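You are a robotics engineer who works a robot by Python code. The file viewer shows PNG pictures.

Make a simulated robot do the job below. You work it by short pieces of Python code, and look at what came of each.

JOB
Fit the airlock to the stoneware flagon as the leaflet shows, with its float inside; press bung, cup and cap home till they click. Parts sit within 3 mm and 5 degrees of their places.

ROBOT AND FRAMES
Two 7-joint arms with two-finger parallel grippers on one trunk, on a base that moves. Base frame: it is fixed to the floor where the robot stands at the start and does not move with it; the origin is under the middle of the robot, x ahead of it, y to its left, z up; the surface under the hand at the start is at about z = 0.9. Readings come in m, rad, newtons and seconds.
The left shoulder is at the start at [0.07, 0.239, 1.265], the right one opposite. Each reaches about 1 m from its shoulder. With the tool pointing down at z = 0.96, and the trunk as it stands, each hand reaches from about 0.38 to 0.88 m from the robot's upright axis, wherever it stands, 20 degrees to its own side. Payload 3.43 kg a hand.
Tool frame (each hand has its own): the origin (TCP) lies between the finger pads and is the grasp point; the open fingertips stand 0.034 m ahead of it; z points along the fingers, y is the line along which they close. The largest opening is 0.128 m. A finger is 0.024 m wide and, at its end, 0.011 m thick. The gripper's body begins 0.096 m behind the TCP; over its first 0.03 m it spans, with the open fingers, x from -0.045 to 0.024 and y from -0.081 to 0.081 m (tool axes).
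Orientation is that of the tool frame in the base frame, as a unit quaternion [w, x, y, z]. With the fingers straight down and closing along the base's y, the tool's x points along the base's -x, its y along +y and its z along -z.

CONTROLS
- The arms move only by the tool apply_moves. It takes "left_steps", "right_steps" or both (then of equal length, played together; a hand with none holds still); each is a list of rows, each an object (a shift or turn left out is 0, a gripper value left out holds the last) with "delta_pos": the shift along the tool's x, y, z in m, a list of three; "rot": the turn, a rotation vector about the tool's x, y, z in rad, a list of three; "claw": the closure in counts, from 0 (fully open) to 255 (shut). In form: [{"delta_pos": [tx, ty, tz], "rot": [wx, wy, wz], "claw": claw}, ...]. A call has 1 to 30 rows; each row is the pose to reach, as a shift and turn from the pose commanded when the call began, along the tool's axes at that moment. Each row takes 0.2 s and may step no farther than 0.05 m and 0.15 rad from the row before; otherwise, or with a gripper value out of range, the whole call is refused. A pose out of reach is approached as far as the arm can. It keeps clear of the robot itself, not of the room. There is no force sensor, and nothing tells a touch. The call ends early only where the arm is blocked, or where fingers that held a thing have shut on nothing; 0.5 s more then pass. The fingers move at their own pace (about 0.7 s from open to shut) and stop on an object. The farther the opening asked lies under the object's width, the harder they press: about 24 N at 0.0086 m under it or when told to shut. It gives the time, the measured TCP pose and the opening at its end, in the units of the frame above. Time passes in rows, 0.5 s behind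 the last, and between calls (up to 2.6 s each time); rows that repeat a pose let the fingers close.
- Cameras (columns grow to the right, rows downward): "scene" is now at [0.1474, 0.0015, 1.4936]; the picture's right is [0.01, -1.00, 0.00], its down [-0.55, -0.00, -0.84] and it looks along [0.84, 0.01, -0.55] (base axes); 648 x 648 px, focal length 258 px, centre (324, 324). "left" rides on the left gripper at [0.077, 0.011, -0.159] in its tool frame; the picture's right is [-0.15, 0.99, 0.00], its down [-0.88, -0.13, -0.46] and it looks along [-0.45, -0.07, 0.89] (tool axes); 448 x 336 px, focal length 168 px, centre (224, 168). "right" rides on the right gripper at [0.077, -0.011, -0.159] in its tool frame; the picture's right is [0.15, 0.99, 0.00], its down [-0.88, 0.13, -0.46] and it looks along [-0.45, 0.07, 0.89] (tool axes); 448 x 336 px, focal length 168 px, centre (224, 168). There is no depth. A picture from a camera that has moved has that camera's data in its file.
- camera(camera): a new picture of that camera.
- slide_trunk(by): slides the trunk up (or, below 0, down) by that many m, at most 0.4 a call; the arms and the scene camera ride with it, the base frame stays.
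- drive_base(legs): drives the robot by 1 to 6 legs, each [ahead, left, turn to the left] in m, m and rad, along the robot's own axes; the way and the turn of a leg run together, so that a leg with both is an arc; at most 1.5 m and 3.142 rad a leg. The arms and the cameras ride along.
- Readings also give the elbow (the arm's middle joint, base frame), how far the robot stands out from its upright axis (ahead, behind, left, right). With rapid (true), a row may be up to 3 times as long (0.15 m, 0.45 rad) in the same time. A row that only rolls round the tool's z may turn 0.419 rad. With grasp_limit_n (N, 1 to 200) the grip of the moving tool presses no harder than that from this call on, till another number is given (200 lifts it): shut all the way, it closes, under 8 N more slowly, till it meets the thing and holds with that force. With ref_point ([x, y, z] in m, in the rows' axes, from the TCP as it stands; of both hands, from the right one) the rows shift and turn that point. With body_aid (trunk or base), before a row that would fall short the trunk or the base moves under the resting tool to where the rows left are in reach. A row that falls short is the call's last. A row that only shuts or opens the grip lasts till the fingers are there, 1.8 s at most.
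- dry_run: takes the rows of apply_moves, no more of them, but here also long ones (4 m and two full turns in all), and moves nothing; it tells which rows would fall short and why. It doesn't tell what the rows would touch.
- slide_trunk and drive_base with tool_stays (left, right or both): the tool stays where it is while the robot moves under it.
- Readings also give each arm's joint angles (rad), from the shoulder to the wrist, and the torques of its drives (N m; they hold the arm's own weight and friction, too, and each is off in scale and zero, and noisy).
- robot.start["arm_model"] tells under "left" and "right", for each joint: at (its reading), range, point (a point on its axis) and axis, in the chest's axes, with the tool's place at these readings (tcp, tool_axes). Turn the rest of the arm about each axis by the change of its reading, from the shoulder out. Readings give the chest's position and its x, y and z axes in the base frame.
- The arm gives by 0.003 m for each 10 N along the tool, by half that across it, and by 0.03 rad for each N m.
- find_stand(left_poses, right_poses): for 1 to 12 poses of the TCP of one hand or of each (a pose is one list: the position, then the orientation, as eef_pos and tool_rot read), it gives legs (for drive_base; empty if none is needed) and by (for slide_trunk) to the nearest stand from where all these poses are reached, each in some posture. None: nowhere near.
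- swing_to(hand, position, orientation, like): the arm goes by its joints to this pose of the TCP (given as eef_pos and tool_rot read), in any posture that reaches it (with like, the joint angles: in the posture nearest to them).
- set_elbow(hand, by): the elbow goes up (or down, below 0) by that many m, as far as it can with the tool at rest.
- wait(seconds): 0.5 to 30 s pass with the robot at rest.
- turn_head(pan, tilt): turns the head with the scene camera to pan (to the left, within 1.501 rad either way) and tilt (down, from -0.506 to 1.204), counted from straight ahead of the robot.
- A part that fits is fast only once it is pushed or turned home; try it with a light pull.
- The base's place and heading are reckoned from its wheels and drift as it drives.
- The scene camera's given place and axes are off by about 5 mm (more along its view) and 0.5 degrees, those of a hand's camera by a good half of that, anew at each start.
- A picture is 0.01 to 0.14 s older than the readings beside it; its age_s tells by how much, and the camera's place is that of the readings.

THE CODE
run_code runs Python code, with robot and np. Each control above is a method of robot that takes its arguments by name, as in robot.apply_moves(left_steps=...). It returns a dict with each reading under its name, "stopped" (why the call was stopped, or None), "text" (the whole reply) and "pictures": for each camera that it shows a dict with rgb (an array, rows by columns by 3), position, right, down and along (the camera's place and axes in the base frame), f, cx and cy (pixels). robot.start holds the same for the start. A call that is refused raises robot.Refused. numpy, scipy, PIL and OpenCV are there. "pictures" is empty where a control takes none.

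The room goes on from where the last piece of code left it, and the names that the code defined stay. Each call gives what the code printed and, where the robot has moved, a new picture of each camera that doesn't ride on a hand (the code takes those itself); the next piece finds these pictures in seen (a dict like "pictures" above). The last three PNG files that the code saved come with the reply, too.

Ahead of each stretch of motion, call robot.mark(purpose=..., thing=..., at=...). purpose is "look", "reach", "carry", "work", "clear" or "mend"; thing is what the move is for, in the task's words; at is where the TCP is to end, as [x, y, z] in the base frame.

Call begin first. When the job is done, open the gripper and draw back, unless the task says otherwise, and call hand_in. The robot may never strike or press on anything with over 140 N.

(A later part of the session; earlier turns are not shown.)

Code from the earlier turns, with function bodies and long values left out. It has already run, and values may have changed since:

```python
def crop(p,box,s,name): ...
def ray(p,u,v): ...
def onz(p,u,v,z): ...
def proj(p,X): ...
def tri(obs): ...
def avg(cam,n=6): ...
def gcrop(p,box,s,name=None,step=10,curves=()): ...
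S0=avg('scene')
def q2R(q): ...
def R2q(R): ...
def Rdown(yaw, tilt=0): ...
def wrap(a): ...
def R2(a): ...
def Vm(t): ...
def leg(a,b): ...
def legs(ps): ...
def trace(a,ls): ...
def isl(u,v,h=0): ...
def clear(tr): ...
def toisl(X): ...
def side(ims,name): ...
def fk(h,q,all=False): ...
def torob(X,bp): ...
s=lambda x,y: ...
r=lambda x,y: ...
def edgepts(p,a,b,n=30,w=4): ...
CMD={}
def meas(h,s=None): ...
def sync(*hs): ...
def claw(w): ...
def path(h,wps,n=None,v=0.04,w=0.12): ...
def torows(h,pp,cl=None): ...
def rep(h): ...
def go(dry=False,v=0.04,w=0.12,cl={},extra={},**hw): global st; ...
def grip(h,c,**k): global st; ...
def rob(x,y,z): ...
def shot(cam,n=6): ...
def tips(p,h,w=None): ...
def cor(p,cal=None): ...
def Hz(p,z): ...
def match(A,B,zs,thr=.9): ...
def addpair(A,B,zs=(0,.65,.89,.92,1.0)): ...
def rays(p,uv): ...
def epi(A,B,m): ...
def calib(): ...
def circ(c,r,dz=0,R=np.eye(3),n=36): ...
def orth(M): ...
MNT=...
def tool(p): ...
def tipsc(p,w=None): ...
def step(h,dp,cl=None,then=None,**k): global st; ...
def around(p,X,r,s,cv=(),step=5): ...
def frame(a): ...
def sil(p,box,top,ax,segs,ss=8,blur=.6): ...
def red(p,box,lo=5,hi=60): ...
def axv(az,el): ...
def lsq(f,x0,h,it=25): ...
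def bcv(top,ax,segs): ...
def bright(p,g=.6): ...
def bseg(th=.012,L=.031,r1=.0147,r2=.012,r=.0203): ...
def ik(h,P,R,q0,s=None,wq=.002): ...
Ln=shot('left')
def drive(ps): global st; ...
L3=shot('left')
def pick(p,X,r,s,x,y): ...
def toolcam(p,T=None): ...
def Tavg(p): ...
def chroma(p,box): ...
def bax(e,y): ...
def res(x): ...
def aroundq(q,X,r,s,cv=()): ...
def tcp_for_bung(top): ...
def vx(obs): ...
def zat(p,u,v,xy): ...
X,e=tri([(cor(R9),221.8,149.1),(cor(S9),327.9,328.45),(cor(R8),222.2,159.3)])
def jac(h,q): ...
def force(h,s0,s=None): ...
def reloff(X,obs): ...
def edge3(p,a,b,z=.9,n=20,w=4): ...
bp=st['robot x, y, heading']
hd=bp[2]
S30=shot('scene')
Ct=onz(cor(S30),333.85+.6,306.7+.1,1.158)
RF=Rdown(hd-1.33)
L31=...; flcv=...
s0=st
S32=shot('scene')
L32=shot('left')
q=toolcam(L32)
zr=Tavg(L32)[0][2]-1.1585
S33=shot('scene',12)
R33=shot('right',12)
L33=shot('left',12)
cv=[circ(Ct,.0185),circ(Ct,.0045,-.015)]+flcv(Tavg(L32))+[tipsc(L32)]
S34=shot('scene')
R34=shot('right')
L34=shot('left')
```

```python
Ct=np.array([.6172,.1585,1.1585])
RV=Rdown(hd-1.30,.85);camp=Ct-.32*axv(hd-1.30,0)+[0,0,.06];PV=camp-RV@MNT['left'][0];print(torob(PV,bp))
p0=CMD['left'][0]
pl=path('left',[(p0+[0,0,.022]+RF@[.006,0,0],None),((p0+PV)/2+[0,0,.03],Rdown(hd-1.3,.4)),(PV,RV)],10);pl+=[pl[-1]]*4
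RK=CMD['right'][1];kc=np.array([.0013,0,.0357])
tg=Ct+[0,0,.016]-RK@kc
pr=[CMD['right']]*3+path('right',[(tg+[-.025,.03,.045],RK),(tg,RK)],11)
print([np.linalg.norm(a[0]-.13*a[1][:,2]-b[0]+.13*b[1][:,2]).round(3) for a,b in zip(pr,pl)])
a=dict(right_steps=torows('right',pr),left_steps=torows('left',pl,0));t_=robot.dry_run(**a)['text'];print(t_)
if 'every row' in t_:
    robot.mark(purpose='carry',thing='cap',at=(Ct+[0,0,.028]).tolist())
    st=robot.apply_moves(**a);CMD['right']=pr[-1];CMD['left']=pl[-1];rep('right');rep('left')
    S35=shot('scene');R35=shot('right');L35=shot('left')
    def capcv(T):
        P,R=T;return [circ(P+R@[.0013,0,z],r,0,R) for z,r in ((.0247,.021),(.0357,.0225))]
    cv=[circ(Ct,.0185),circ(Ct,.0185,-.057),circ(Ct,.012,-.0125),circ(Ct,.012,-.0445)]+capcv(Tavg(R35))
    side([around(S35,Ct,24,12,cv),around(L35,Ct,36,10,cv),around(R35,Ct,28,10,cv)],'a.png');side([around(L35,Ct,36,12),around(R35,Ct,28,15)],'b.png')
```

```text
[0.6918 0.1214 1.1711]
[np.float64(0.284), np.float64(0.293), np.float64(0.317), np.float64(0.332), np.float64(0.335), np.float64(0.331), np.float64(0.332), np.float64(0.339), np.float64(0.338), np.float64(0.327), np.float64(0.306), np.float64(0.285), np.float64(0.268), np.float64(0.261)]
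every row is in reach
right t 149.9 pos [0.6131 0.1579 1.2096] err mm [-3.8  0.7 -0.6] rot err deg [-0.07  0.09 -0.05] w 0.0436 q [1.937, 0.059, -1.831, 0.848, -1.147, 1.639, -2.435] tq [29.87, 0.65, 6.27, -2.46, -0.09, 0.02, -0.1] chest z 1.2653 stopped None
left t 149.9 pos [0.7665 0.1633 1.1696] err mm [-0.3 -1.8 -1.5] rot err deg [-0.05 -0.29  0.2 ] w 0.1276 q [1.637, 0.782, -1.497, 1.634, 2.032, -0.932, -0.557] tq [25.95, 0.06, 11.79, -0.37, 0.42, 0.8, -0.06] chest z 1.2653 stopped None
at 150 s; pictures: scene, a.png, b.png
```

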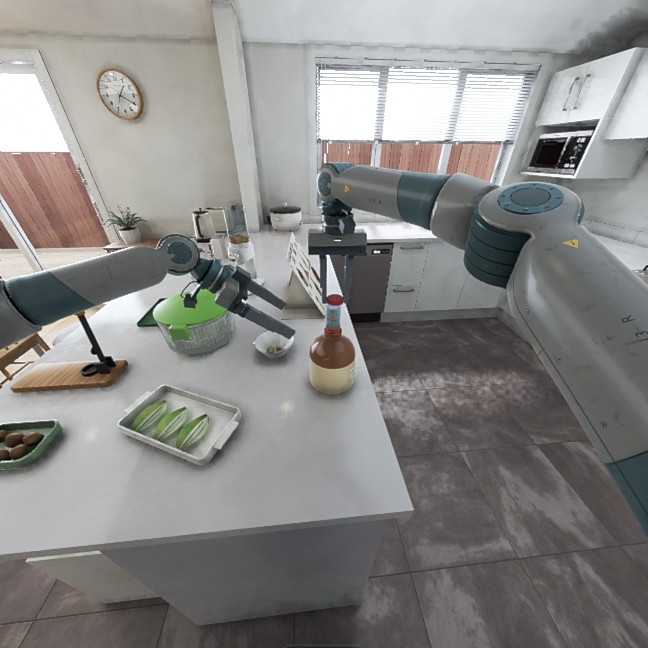

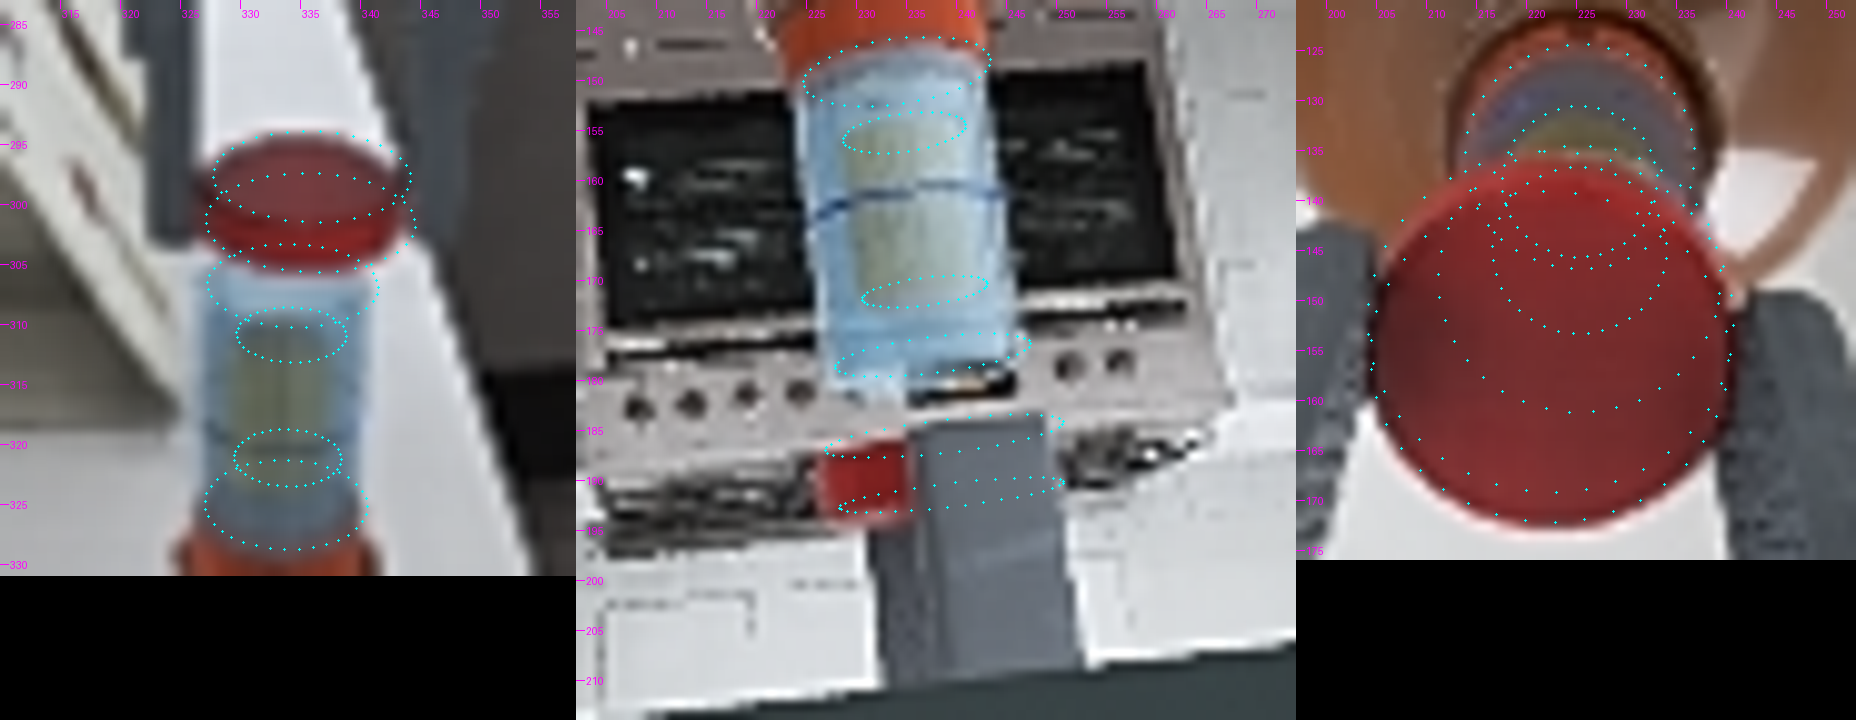

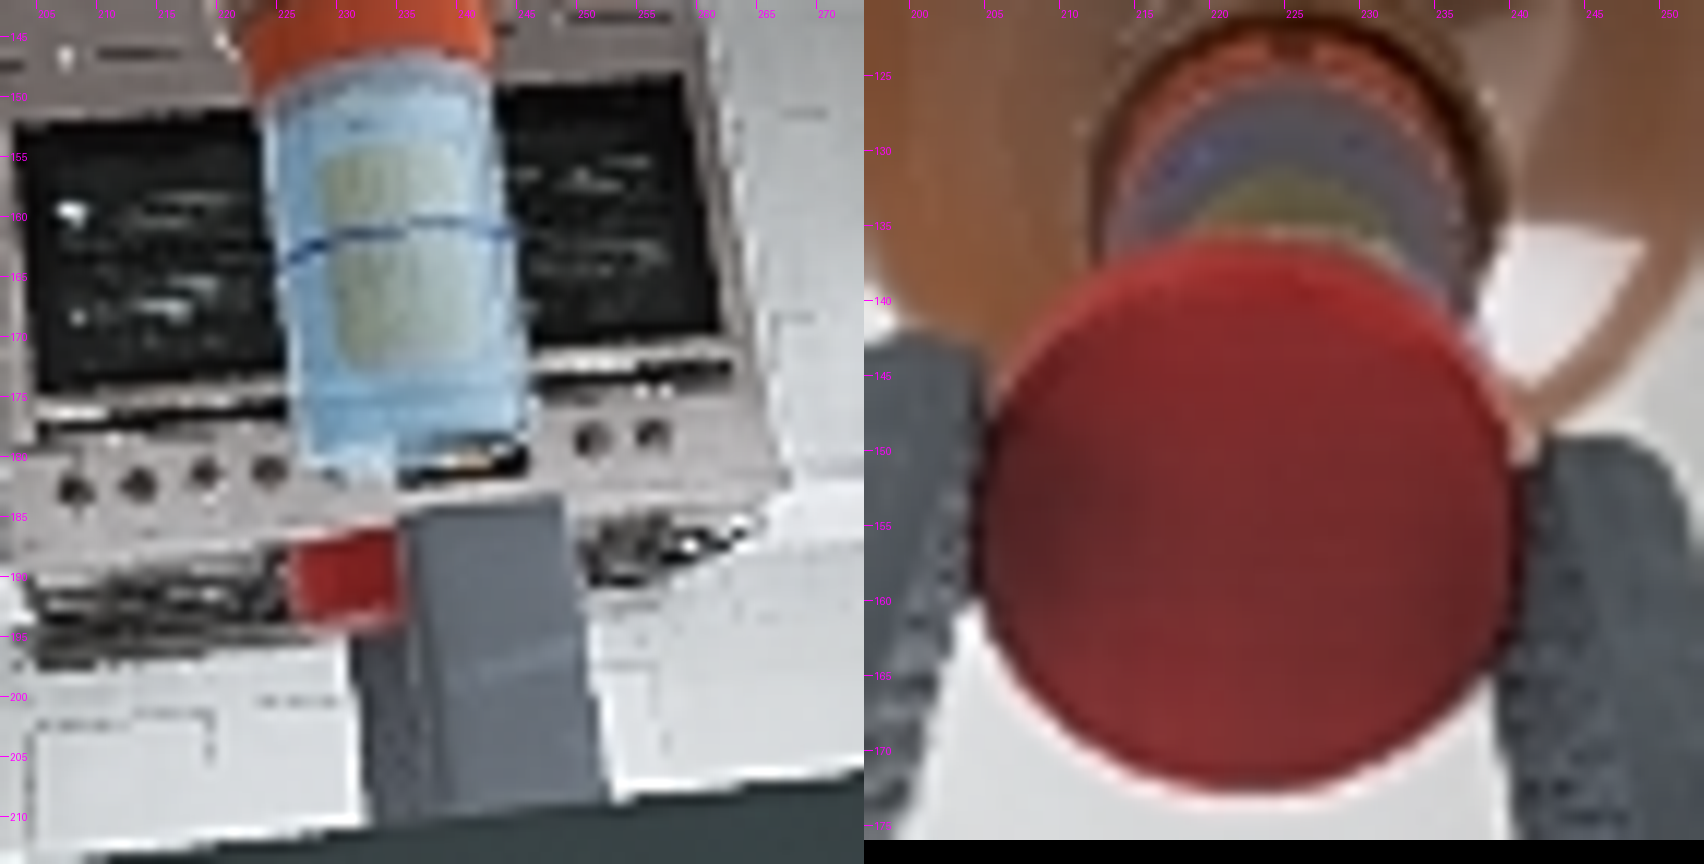

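```python
P,R=Tavg(R35);cb=P+R@kc;e=reloff(Ct,[(S35,0,0,.3),(L35,0,0,.3),(R35,0,0,.25),(R35,1,.2,.5)]);d=(Ct-cb)[:2]+e;gap=cb[2]-Ct[2];print(d,gap,R[:,2]);s0=st
step('right',[np.r_[d*.7,-.003],np.r_[d,-gap+.006],np.r_[d,-gap+.001],np.r_[d,-gap-.002],np.r_[d,-gap-.0045]]);print(force('right',s0))
S36=shot('scene');R36=shot('right');L36=shot('left');print(Tavg(R36)[0],Tavg(R36)[0]-P)
side([around(S36,Ct,24,12),around(L36,Ct,30,11),around(R36,Ct,28,10)],'a.png')
```

```text
[ 0.0036 -0.0001] 0.015044824994830508 [-0.0028 -0.001  -1.    ]
right t 151.4 pos [0.6187 0.1577 1.1892] err mm [-1.7  0.5 -1.5] rot err deg [ 0.02  0.16 -0.21] w 0.0436 q [1.916, 0.066, -1.836, 0.885, -1.161, 1.609, -2.409] tq [29.68, -0.5, 6.57, -1.96, 0.39, -0.24, 0.0] chest z 1.2653 stopped None
[-2.1  0.1  0.4]
[0.6183 0.1578 1.1888] [ 0.0049  0.0006 -0.0204]
at 151 s; pictures: scene, a.png
```

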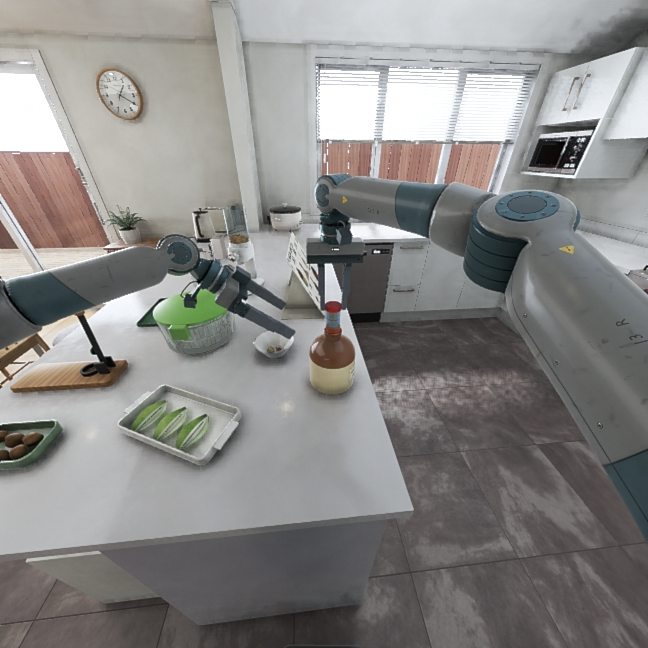

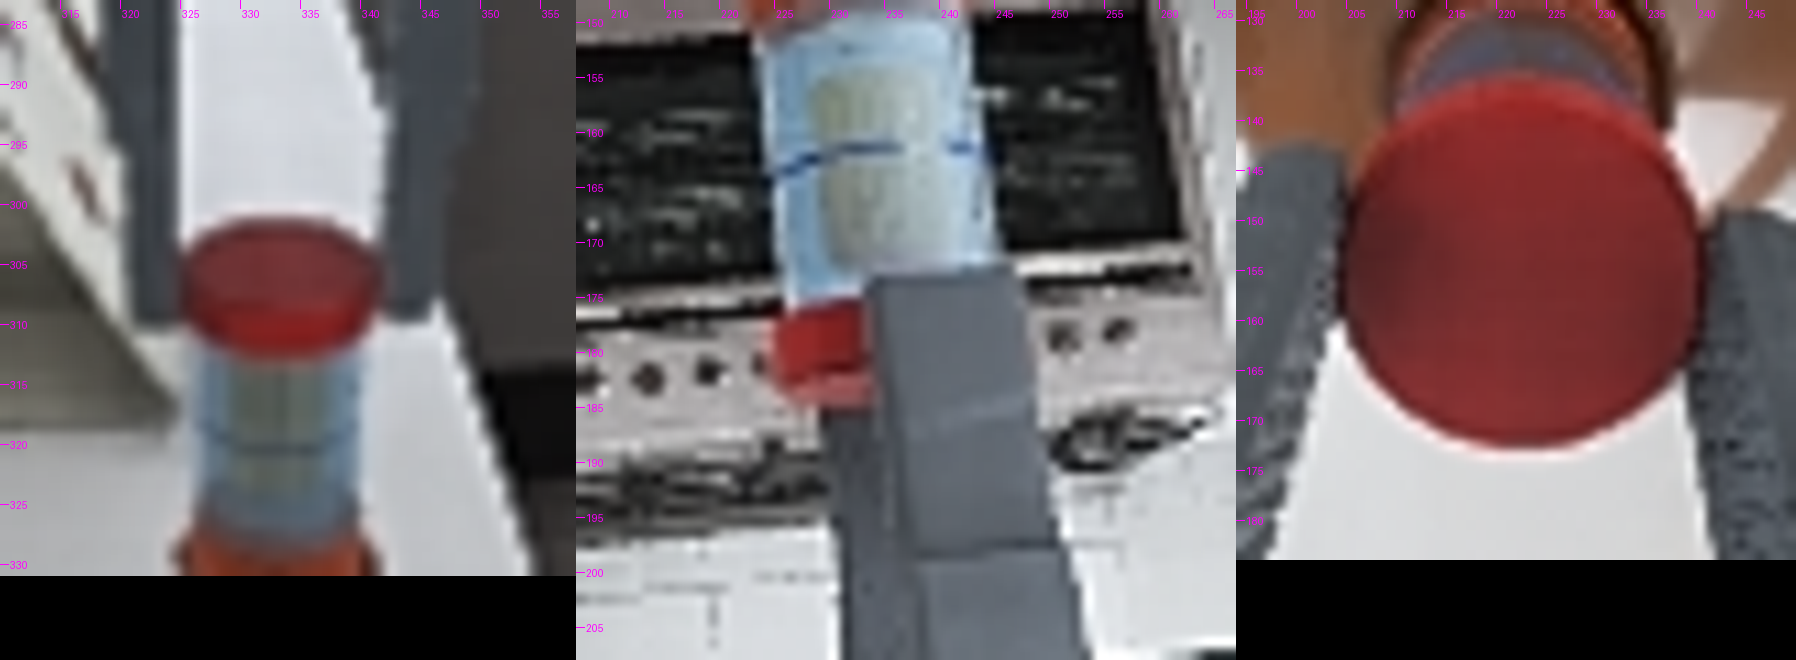

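```python
robot.mark(purpose='work',thing='cap',at=(Ct+[0,0,.027]).tolist());s0=st
step('right',[[-.0004,0,-z] for z in (.003,.008,.012,.015)]);print(force('right',s0))
S37=shot('scene');R37=shot('right');L37=shot('left');print(Tavg(R37)[0])
side([around(S37,Ct,24,12),around(L37,Ct,30,11),around(R37,Ct,28,10)],'a.png')
```

```text
right t 152.7 pos [0.618  0.1587 1.1847] err mm [-2.   1.5  9. ] rot err deg [-0.44  0.38 -0.21] w 0.044 q [1.908, 0.072, -1.836, 0.897, -1.169, 1.593, -2.403] tq [16.71, -2.69, 2.84, 1.75, 1.1, -0.21, -0.03] chest z 1.2653 stopped None
[-2.5 -1.4 18.9]
[0.6182 0.1587 1.1839]
at 153 s; pictures: scene, a.png
```

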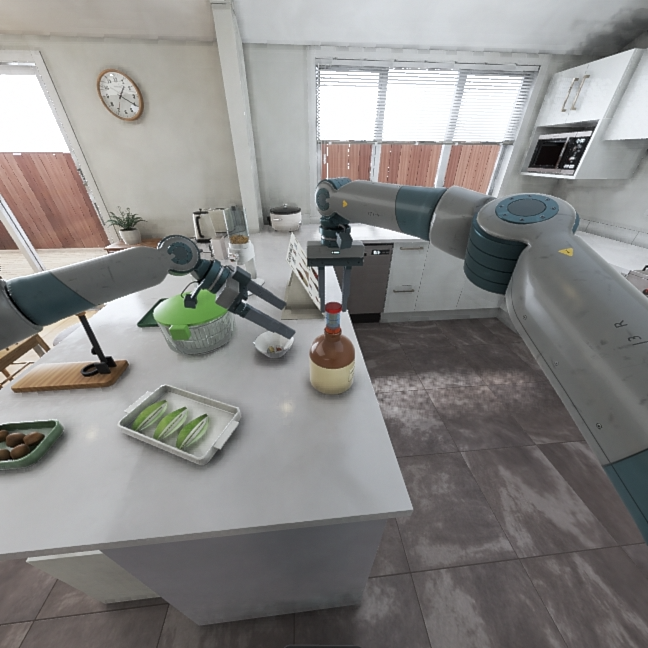

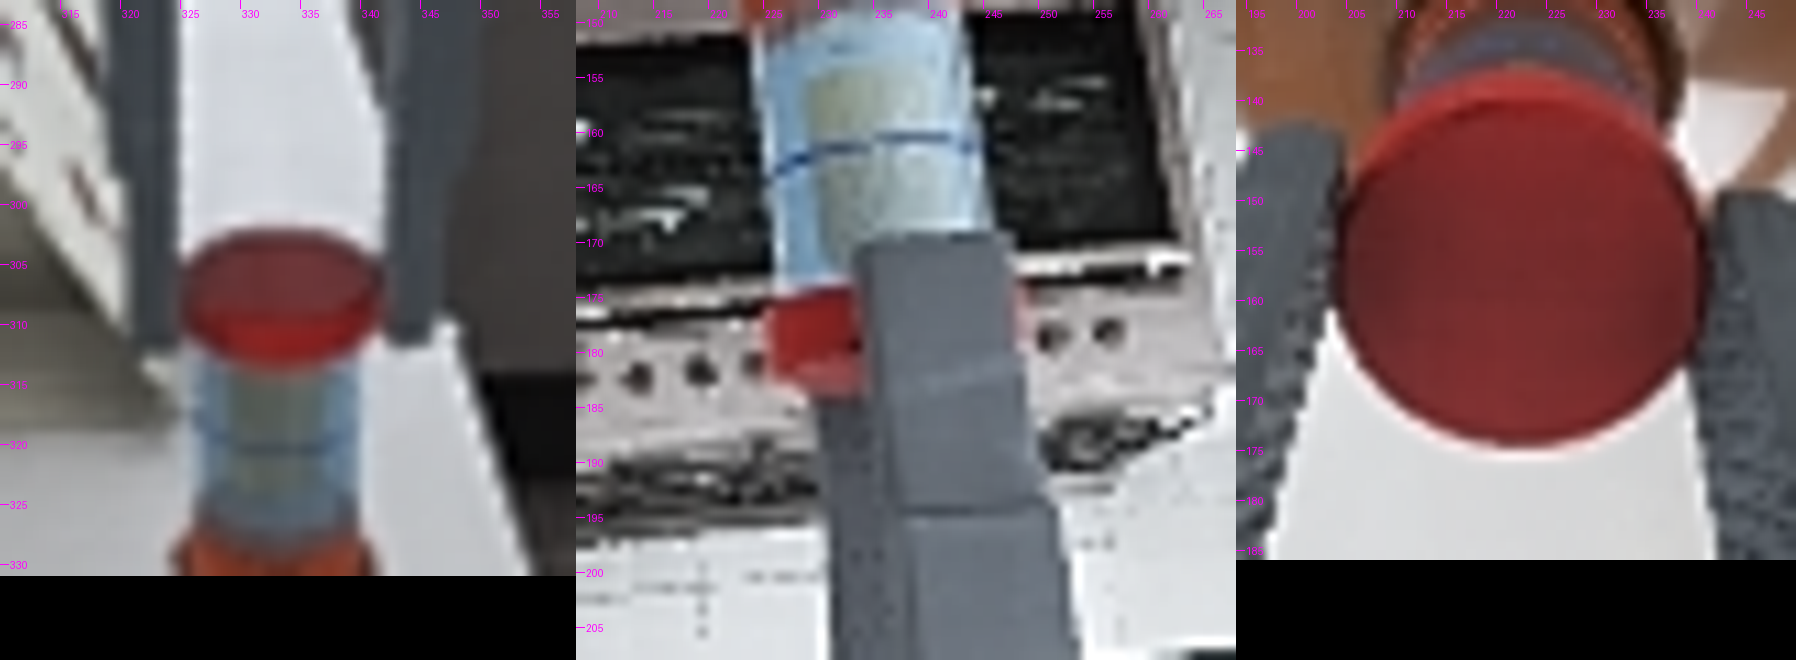

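```python
step('right',[[0,0,z] for z in (.006,.0105,.0135)]);print(force('right',s0))
S38=shot('scene');R38=shot('right');L38=shot('left');print(Tavg(R38)[0])
side([around(S38,Ct,24,12),around(L38,Ct,30,11),around(R38,Ct,28,10)],'a.png')
```

```text
right t 153.4 pos [0.6179 0.1583 1.1847] err mm [-2.1  1.1 -4.5] rot err deg [ 0.04  0.32 -0.05] w 0.0437 q [1.909, 0.068, -1.834, 0.892, -1.168, 1.604, -2.405] tq [33.11, -0.11, 8.84, -2.26, 0.47, -0.76, 0.01] chest z 1.2652 stopped None
[-1.4  1.7 -5.3]
[0.6177 0.158  1.1842]
at 153 s; pictures: scene, a.png
```

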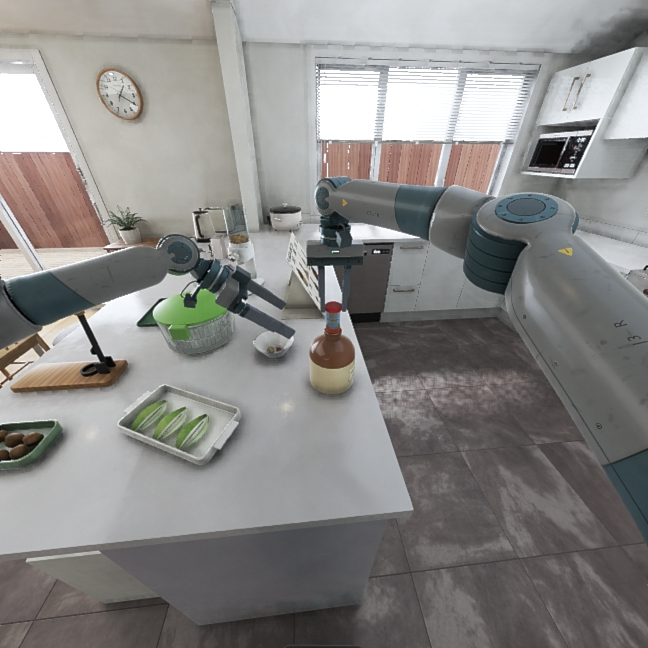

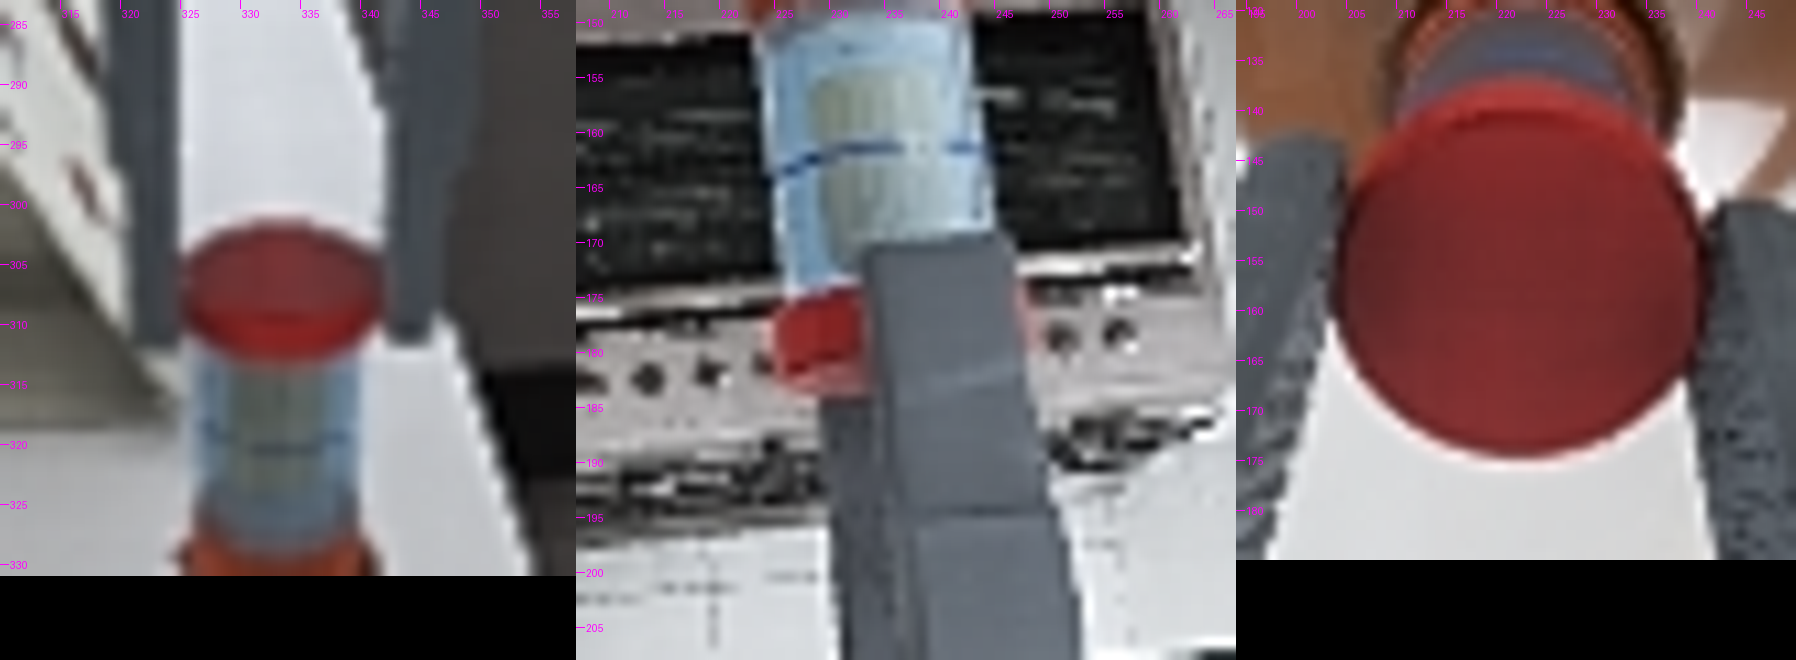

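```python
tr_=rob(.60,-.25,1.30)
robot.mark(purpose='clear',thing='cap',at=tr_.tolist())
step('right',[0,0,-.003],then=claw(.075))
p0=CMD['right'][0]
go(right=[(p0+[0,0,.05],None),(tr_,None)],left=[(CMD['left'][0]-.06*axv(hd-1.3,0)+[0,0,.02],None)],cl={'right':0},v=.035)
S39=shot('scene');R39=shot('right');L39=shot('left')
cv=[circ(Ct,.0225,.003),circ(Ct,.0225,-.008),circ(Ct,.0185,-.057),circ(Ct,.02,-.069),circ(Ct,.012,-.0125),circ(Ct,.012,-.0445)]
X=Ct-[0,0,.035]
side([around(S39,X,24,13),around(L39,X,30,12).rotate(180),around(L39,X,30,12,cv).rotate(180)],'g.png')
side([gcrop(S30,(0,190,420,520),2,None,50),gcrop(S39,(0,190,420,520),2,None,50)],'h.png')
```

```text
right t 154.4 pos [0.6195 0.1576 1.1833] err mm [-0.5  0.4 -2.9] rot err deg [ 0.07 -0.09 -0.05] w 0.075 q [1.908, 0.072, -1.831, 0.897, -1.166, 1.602, -2.405] tq [30.72, 1.36, 6.17, -1.73, -0.13, -0.18, 0.01] chest z 1.2655 stopped None
Traceback (most recent call last):
  File "code66", line 5, in <module>
    go(right=[(p0+[0,0,.05],None),(tr_,None)],left=[(CMD['left'][0]-.06*axv(hd-1.3,0)+[0,0,.02],None)],cl={'right':0},v=.035)
    ~~^^^^^^^^^^^^^^^^^^^^^^^^^^^^^^^^^^^^^^^^^^^^^^^^^^^^^^^^^^^^^^^^^^^^^^^^^^^^^^^^^^^^^^^^^^^^^^^^^^^^^^^^^^^^^^^^^^^^^^^
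  File "code11", line 33, in go
    st=robot.apply_moves(**a,**extra)
Refused: row 10 steps farther than a row can; nothing moved
at 154 s; pictures: scene
```

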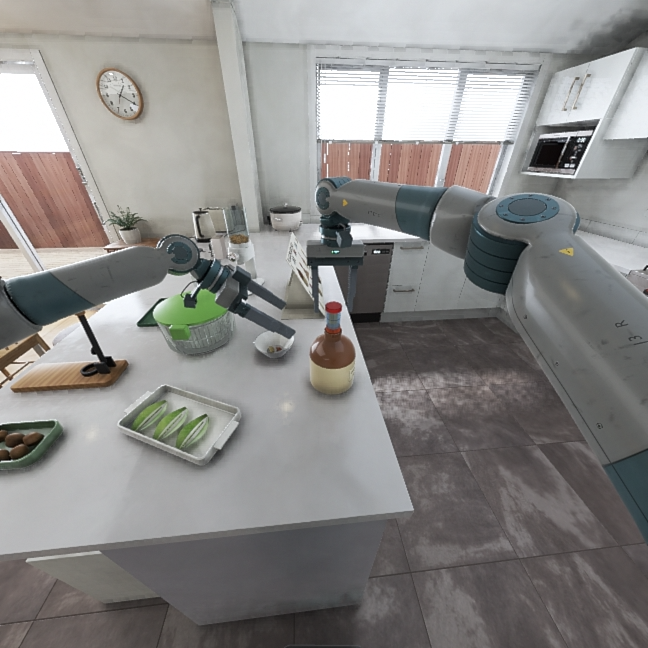

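```python
go(right=[(p0+[0,0,.05],None),((p0+tr_)/2+[0,0,.035],None),(tr_,None)],left=[(CMD['left'][0]-.06*axv(hd-1.3,0)+[0,0,.02],None)],cl={'right':0},v=.033)
S39=shot('scene');R39=shot('right');L39=shot('left')
cv=[circ(Ct,.0225,.003),circ(Ct,.0225,-.008),circ(Ct,.0185,-.057),circ(Ct,.02,-.069),circ(Ct,.012,-.0125),circ(Ct,.012,-.0445)]
X=Ct-[0,0,.035]
side([around(S39,X,24,13),around(L39,X,30,11).rotate(180),around(L39,X,30,11,cv).rotate(180)],'g.png')
side([gcrop(S30,(0,190,420,520),2,None,50),gcrop(S39,(0,190,420,520),2,None,50)],'h.png')
```

```text
right t 158.2 pos [0.4394 0.3631 1.2994] err mm [ 0.3  0.3 -0.6] rot err deg [ 0.25  0.05 -0.05] w 0.1278 q [2.208, 0.681, -1.824, 1.566, -1.084, 1.735, -2.33] tq [21.87, -6.34, 8.4, -2.67, -0.07, -0.18, -0.03] chest z 1.2652 stopped None
left t 158.2 pos [0.8262 0.1627 1.1891] err mm [-0.6 -0.6 -2. ] rot err deg [ 0.01 -0.39  0.04] w 0.1276 q [1.637, 0.89, -1.443, 1.648, 2.086, -1.023, -0.625] tq [24.47, -0.47, 11.15, -0.33, 0.45, 0.67, -0.02] chest z 1.2652 stopped None
at 158 s; pictures: scene, g.png, h.png
```

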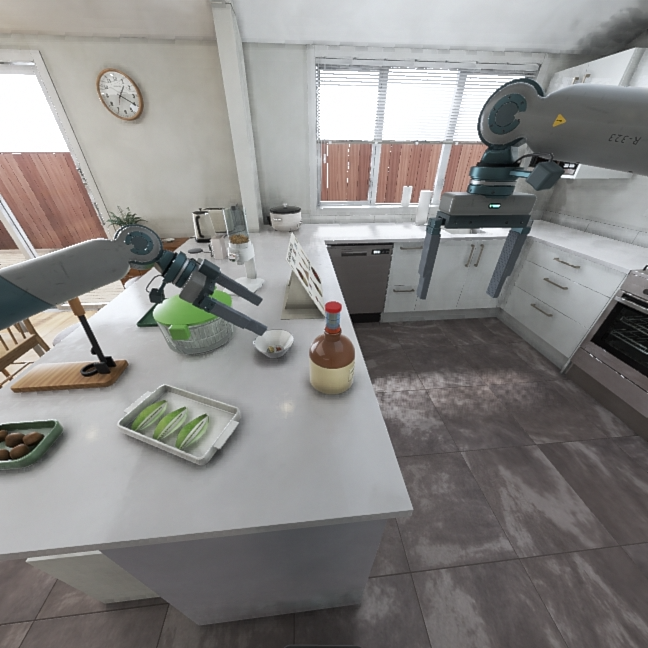

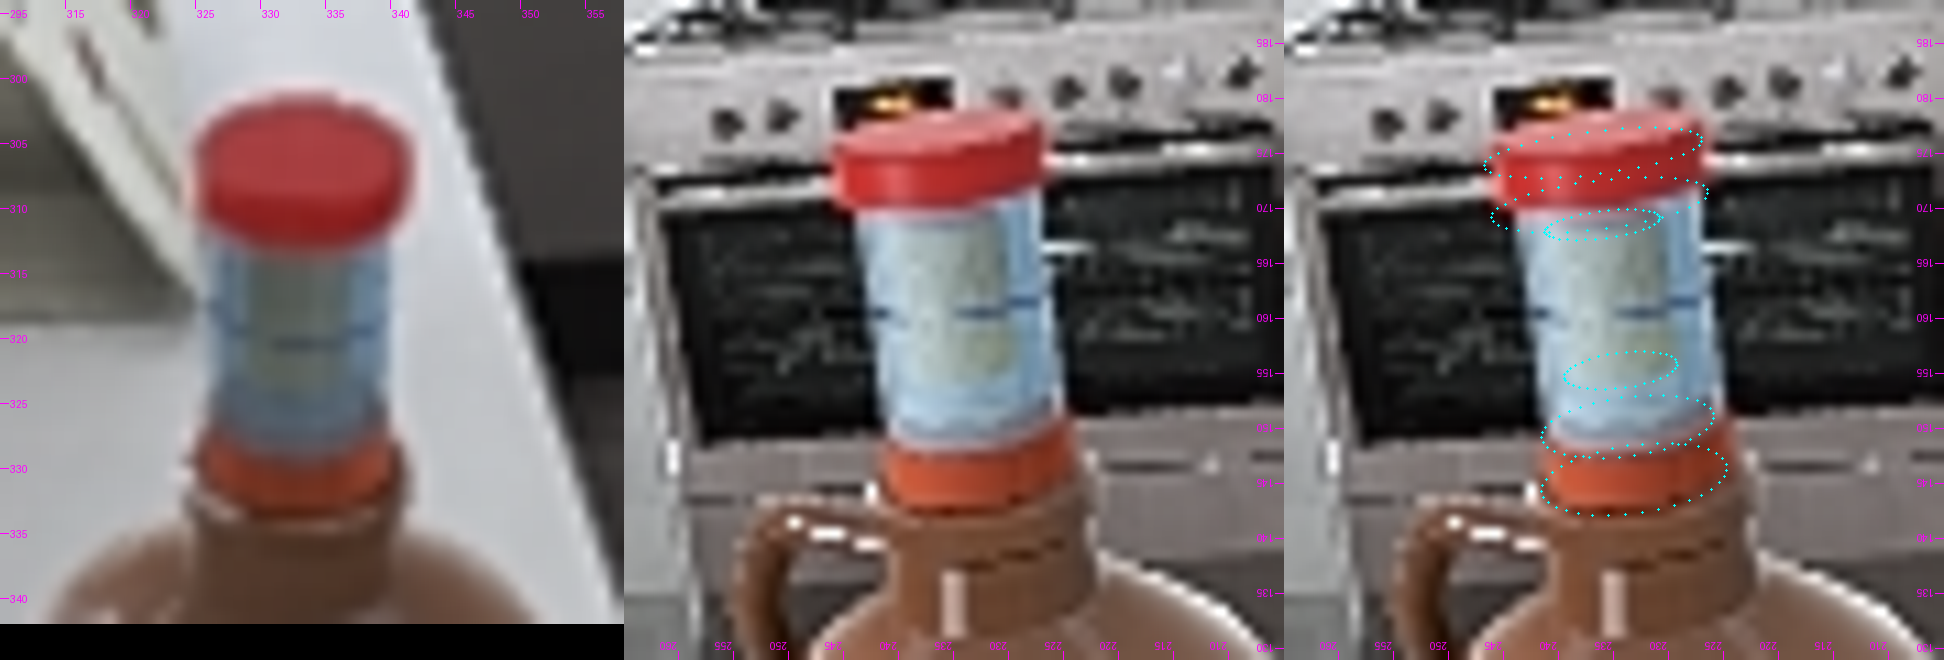

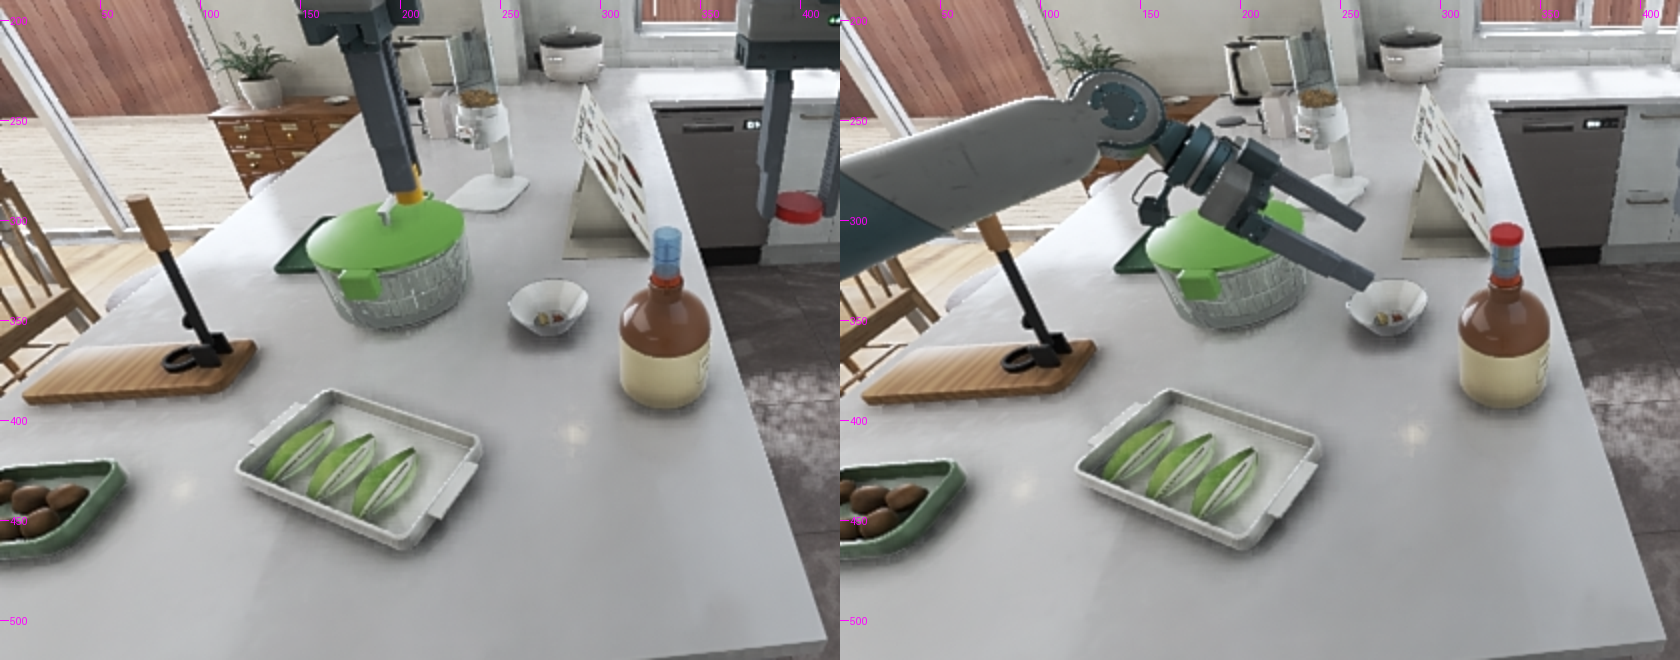

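Request:
hand_in()

```text
Handed in.
```

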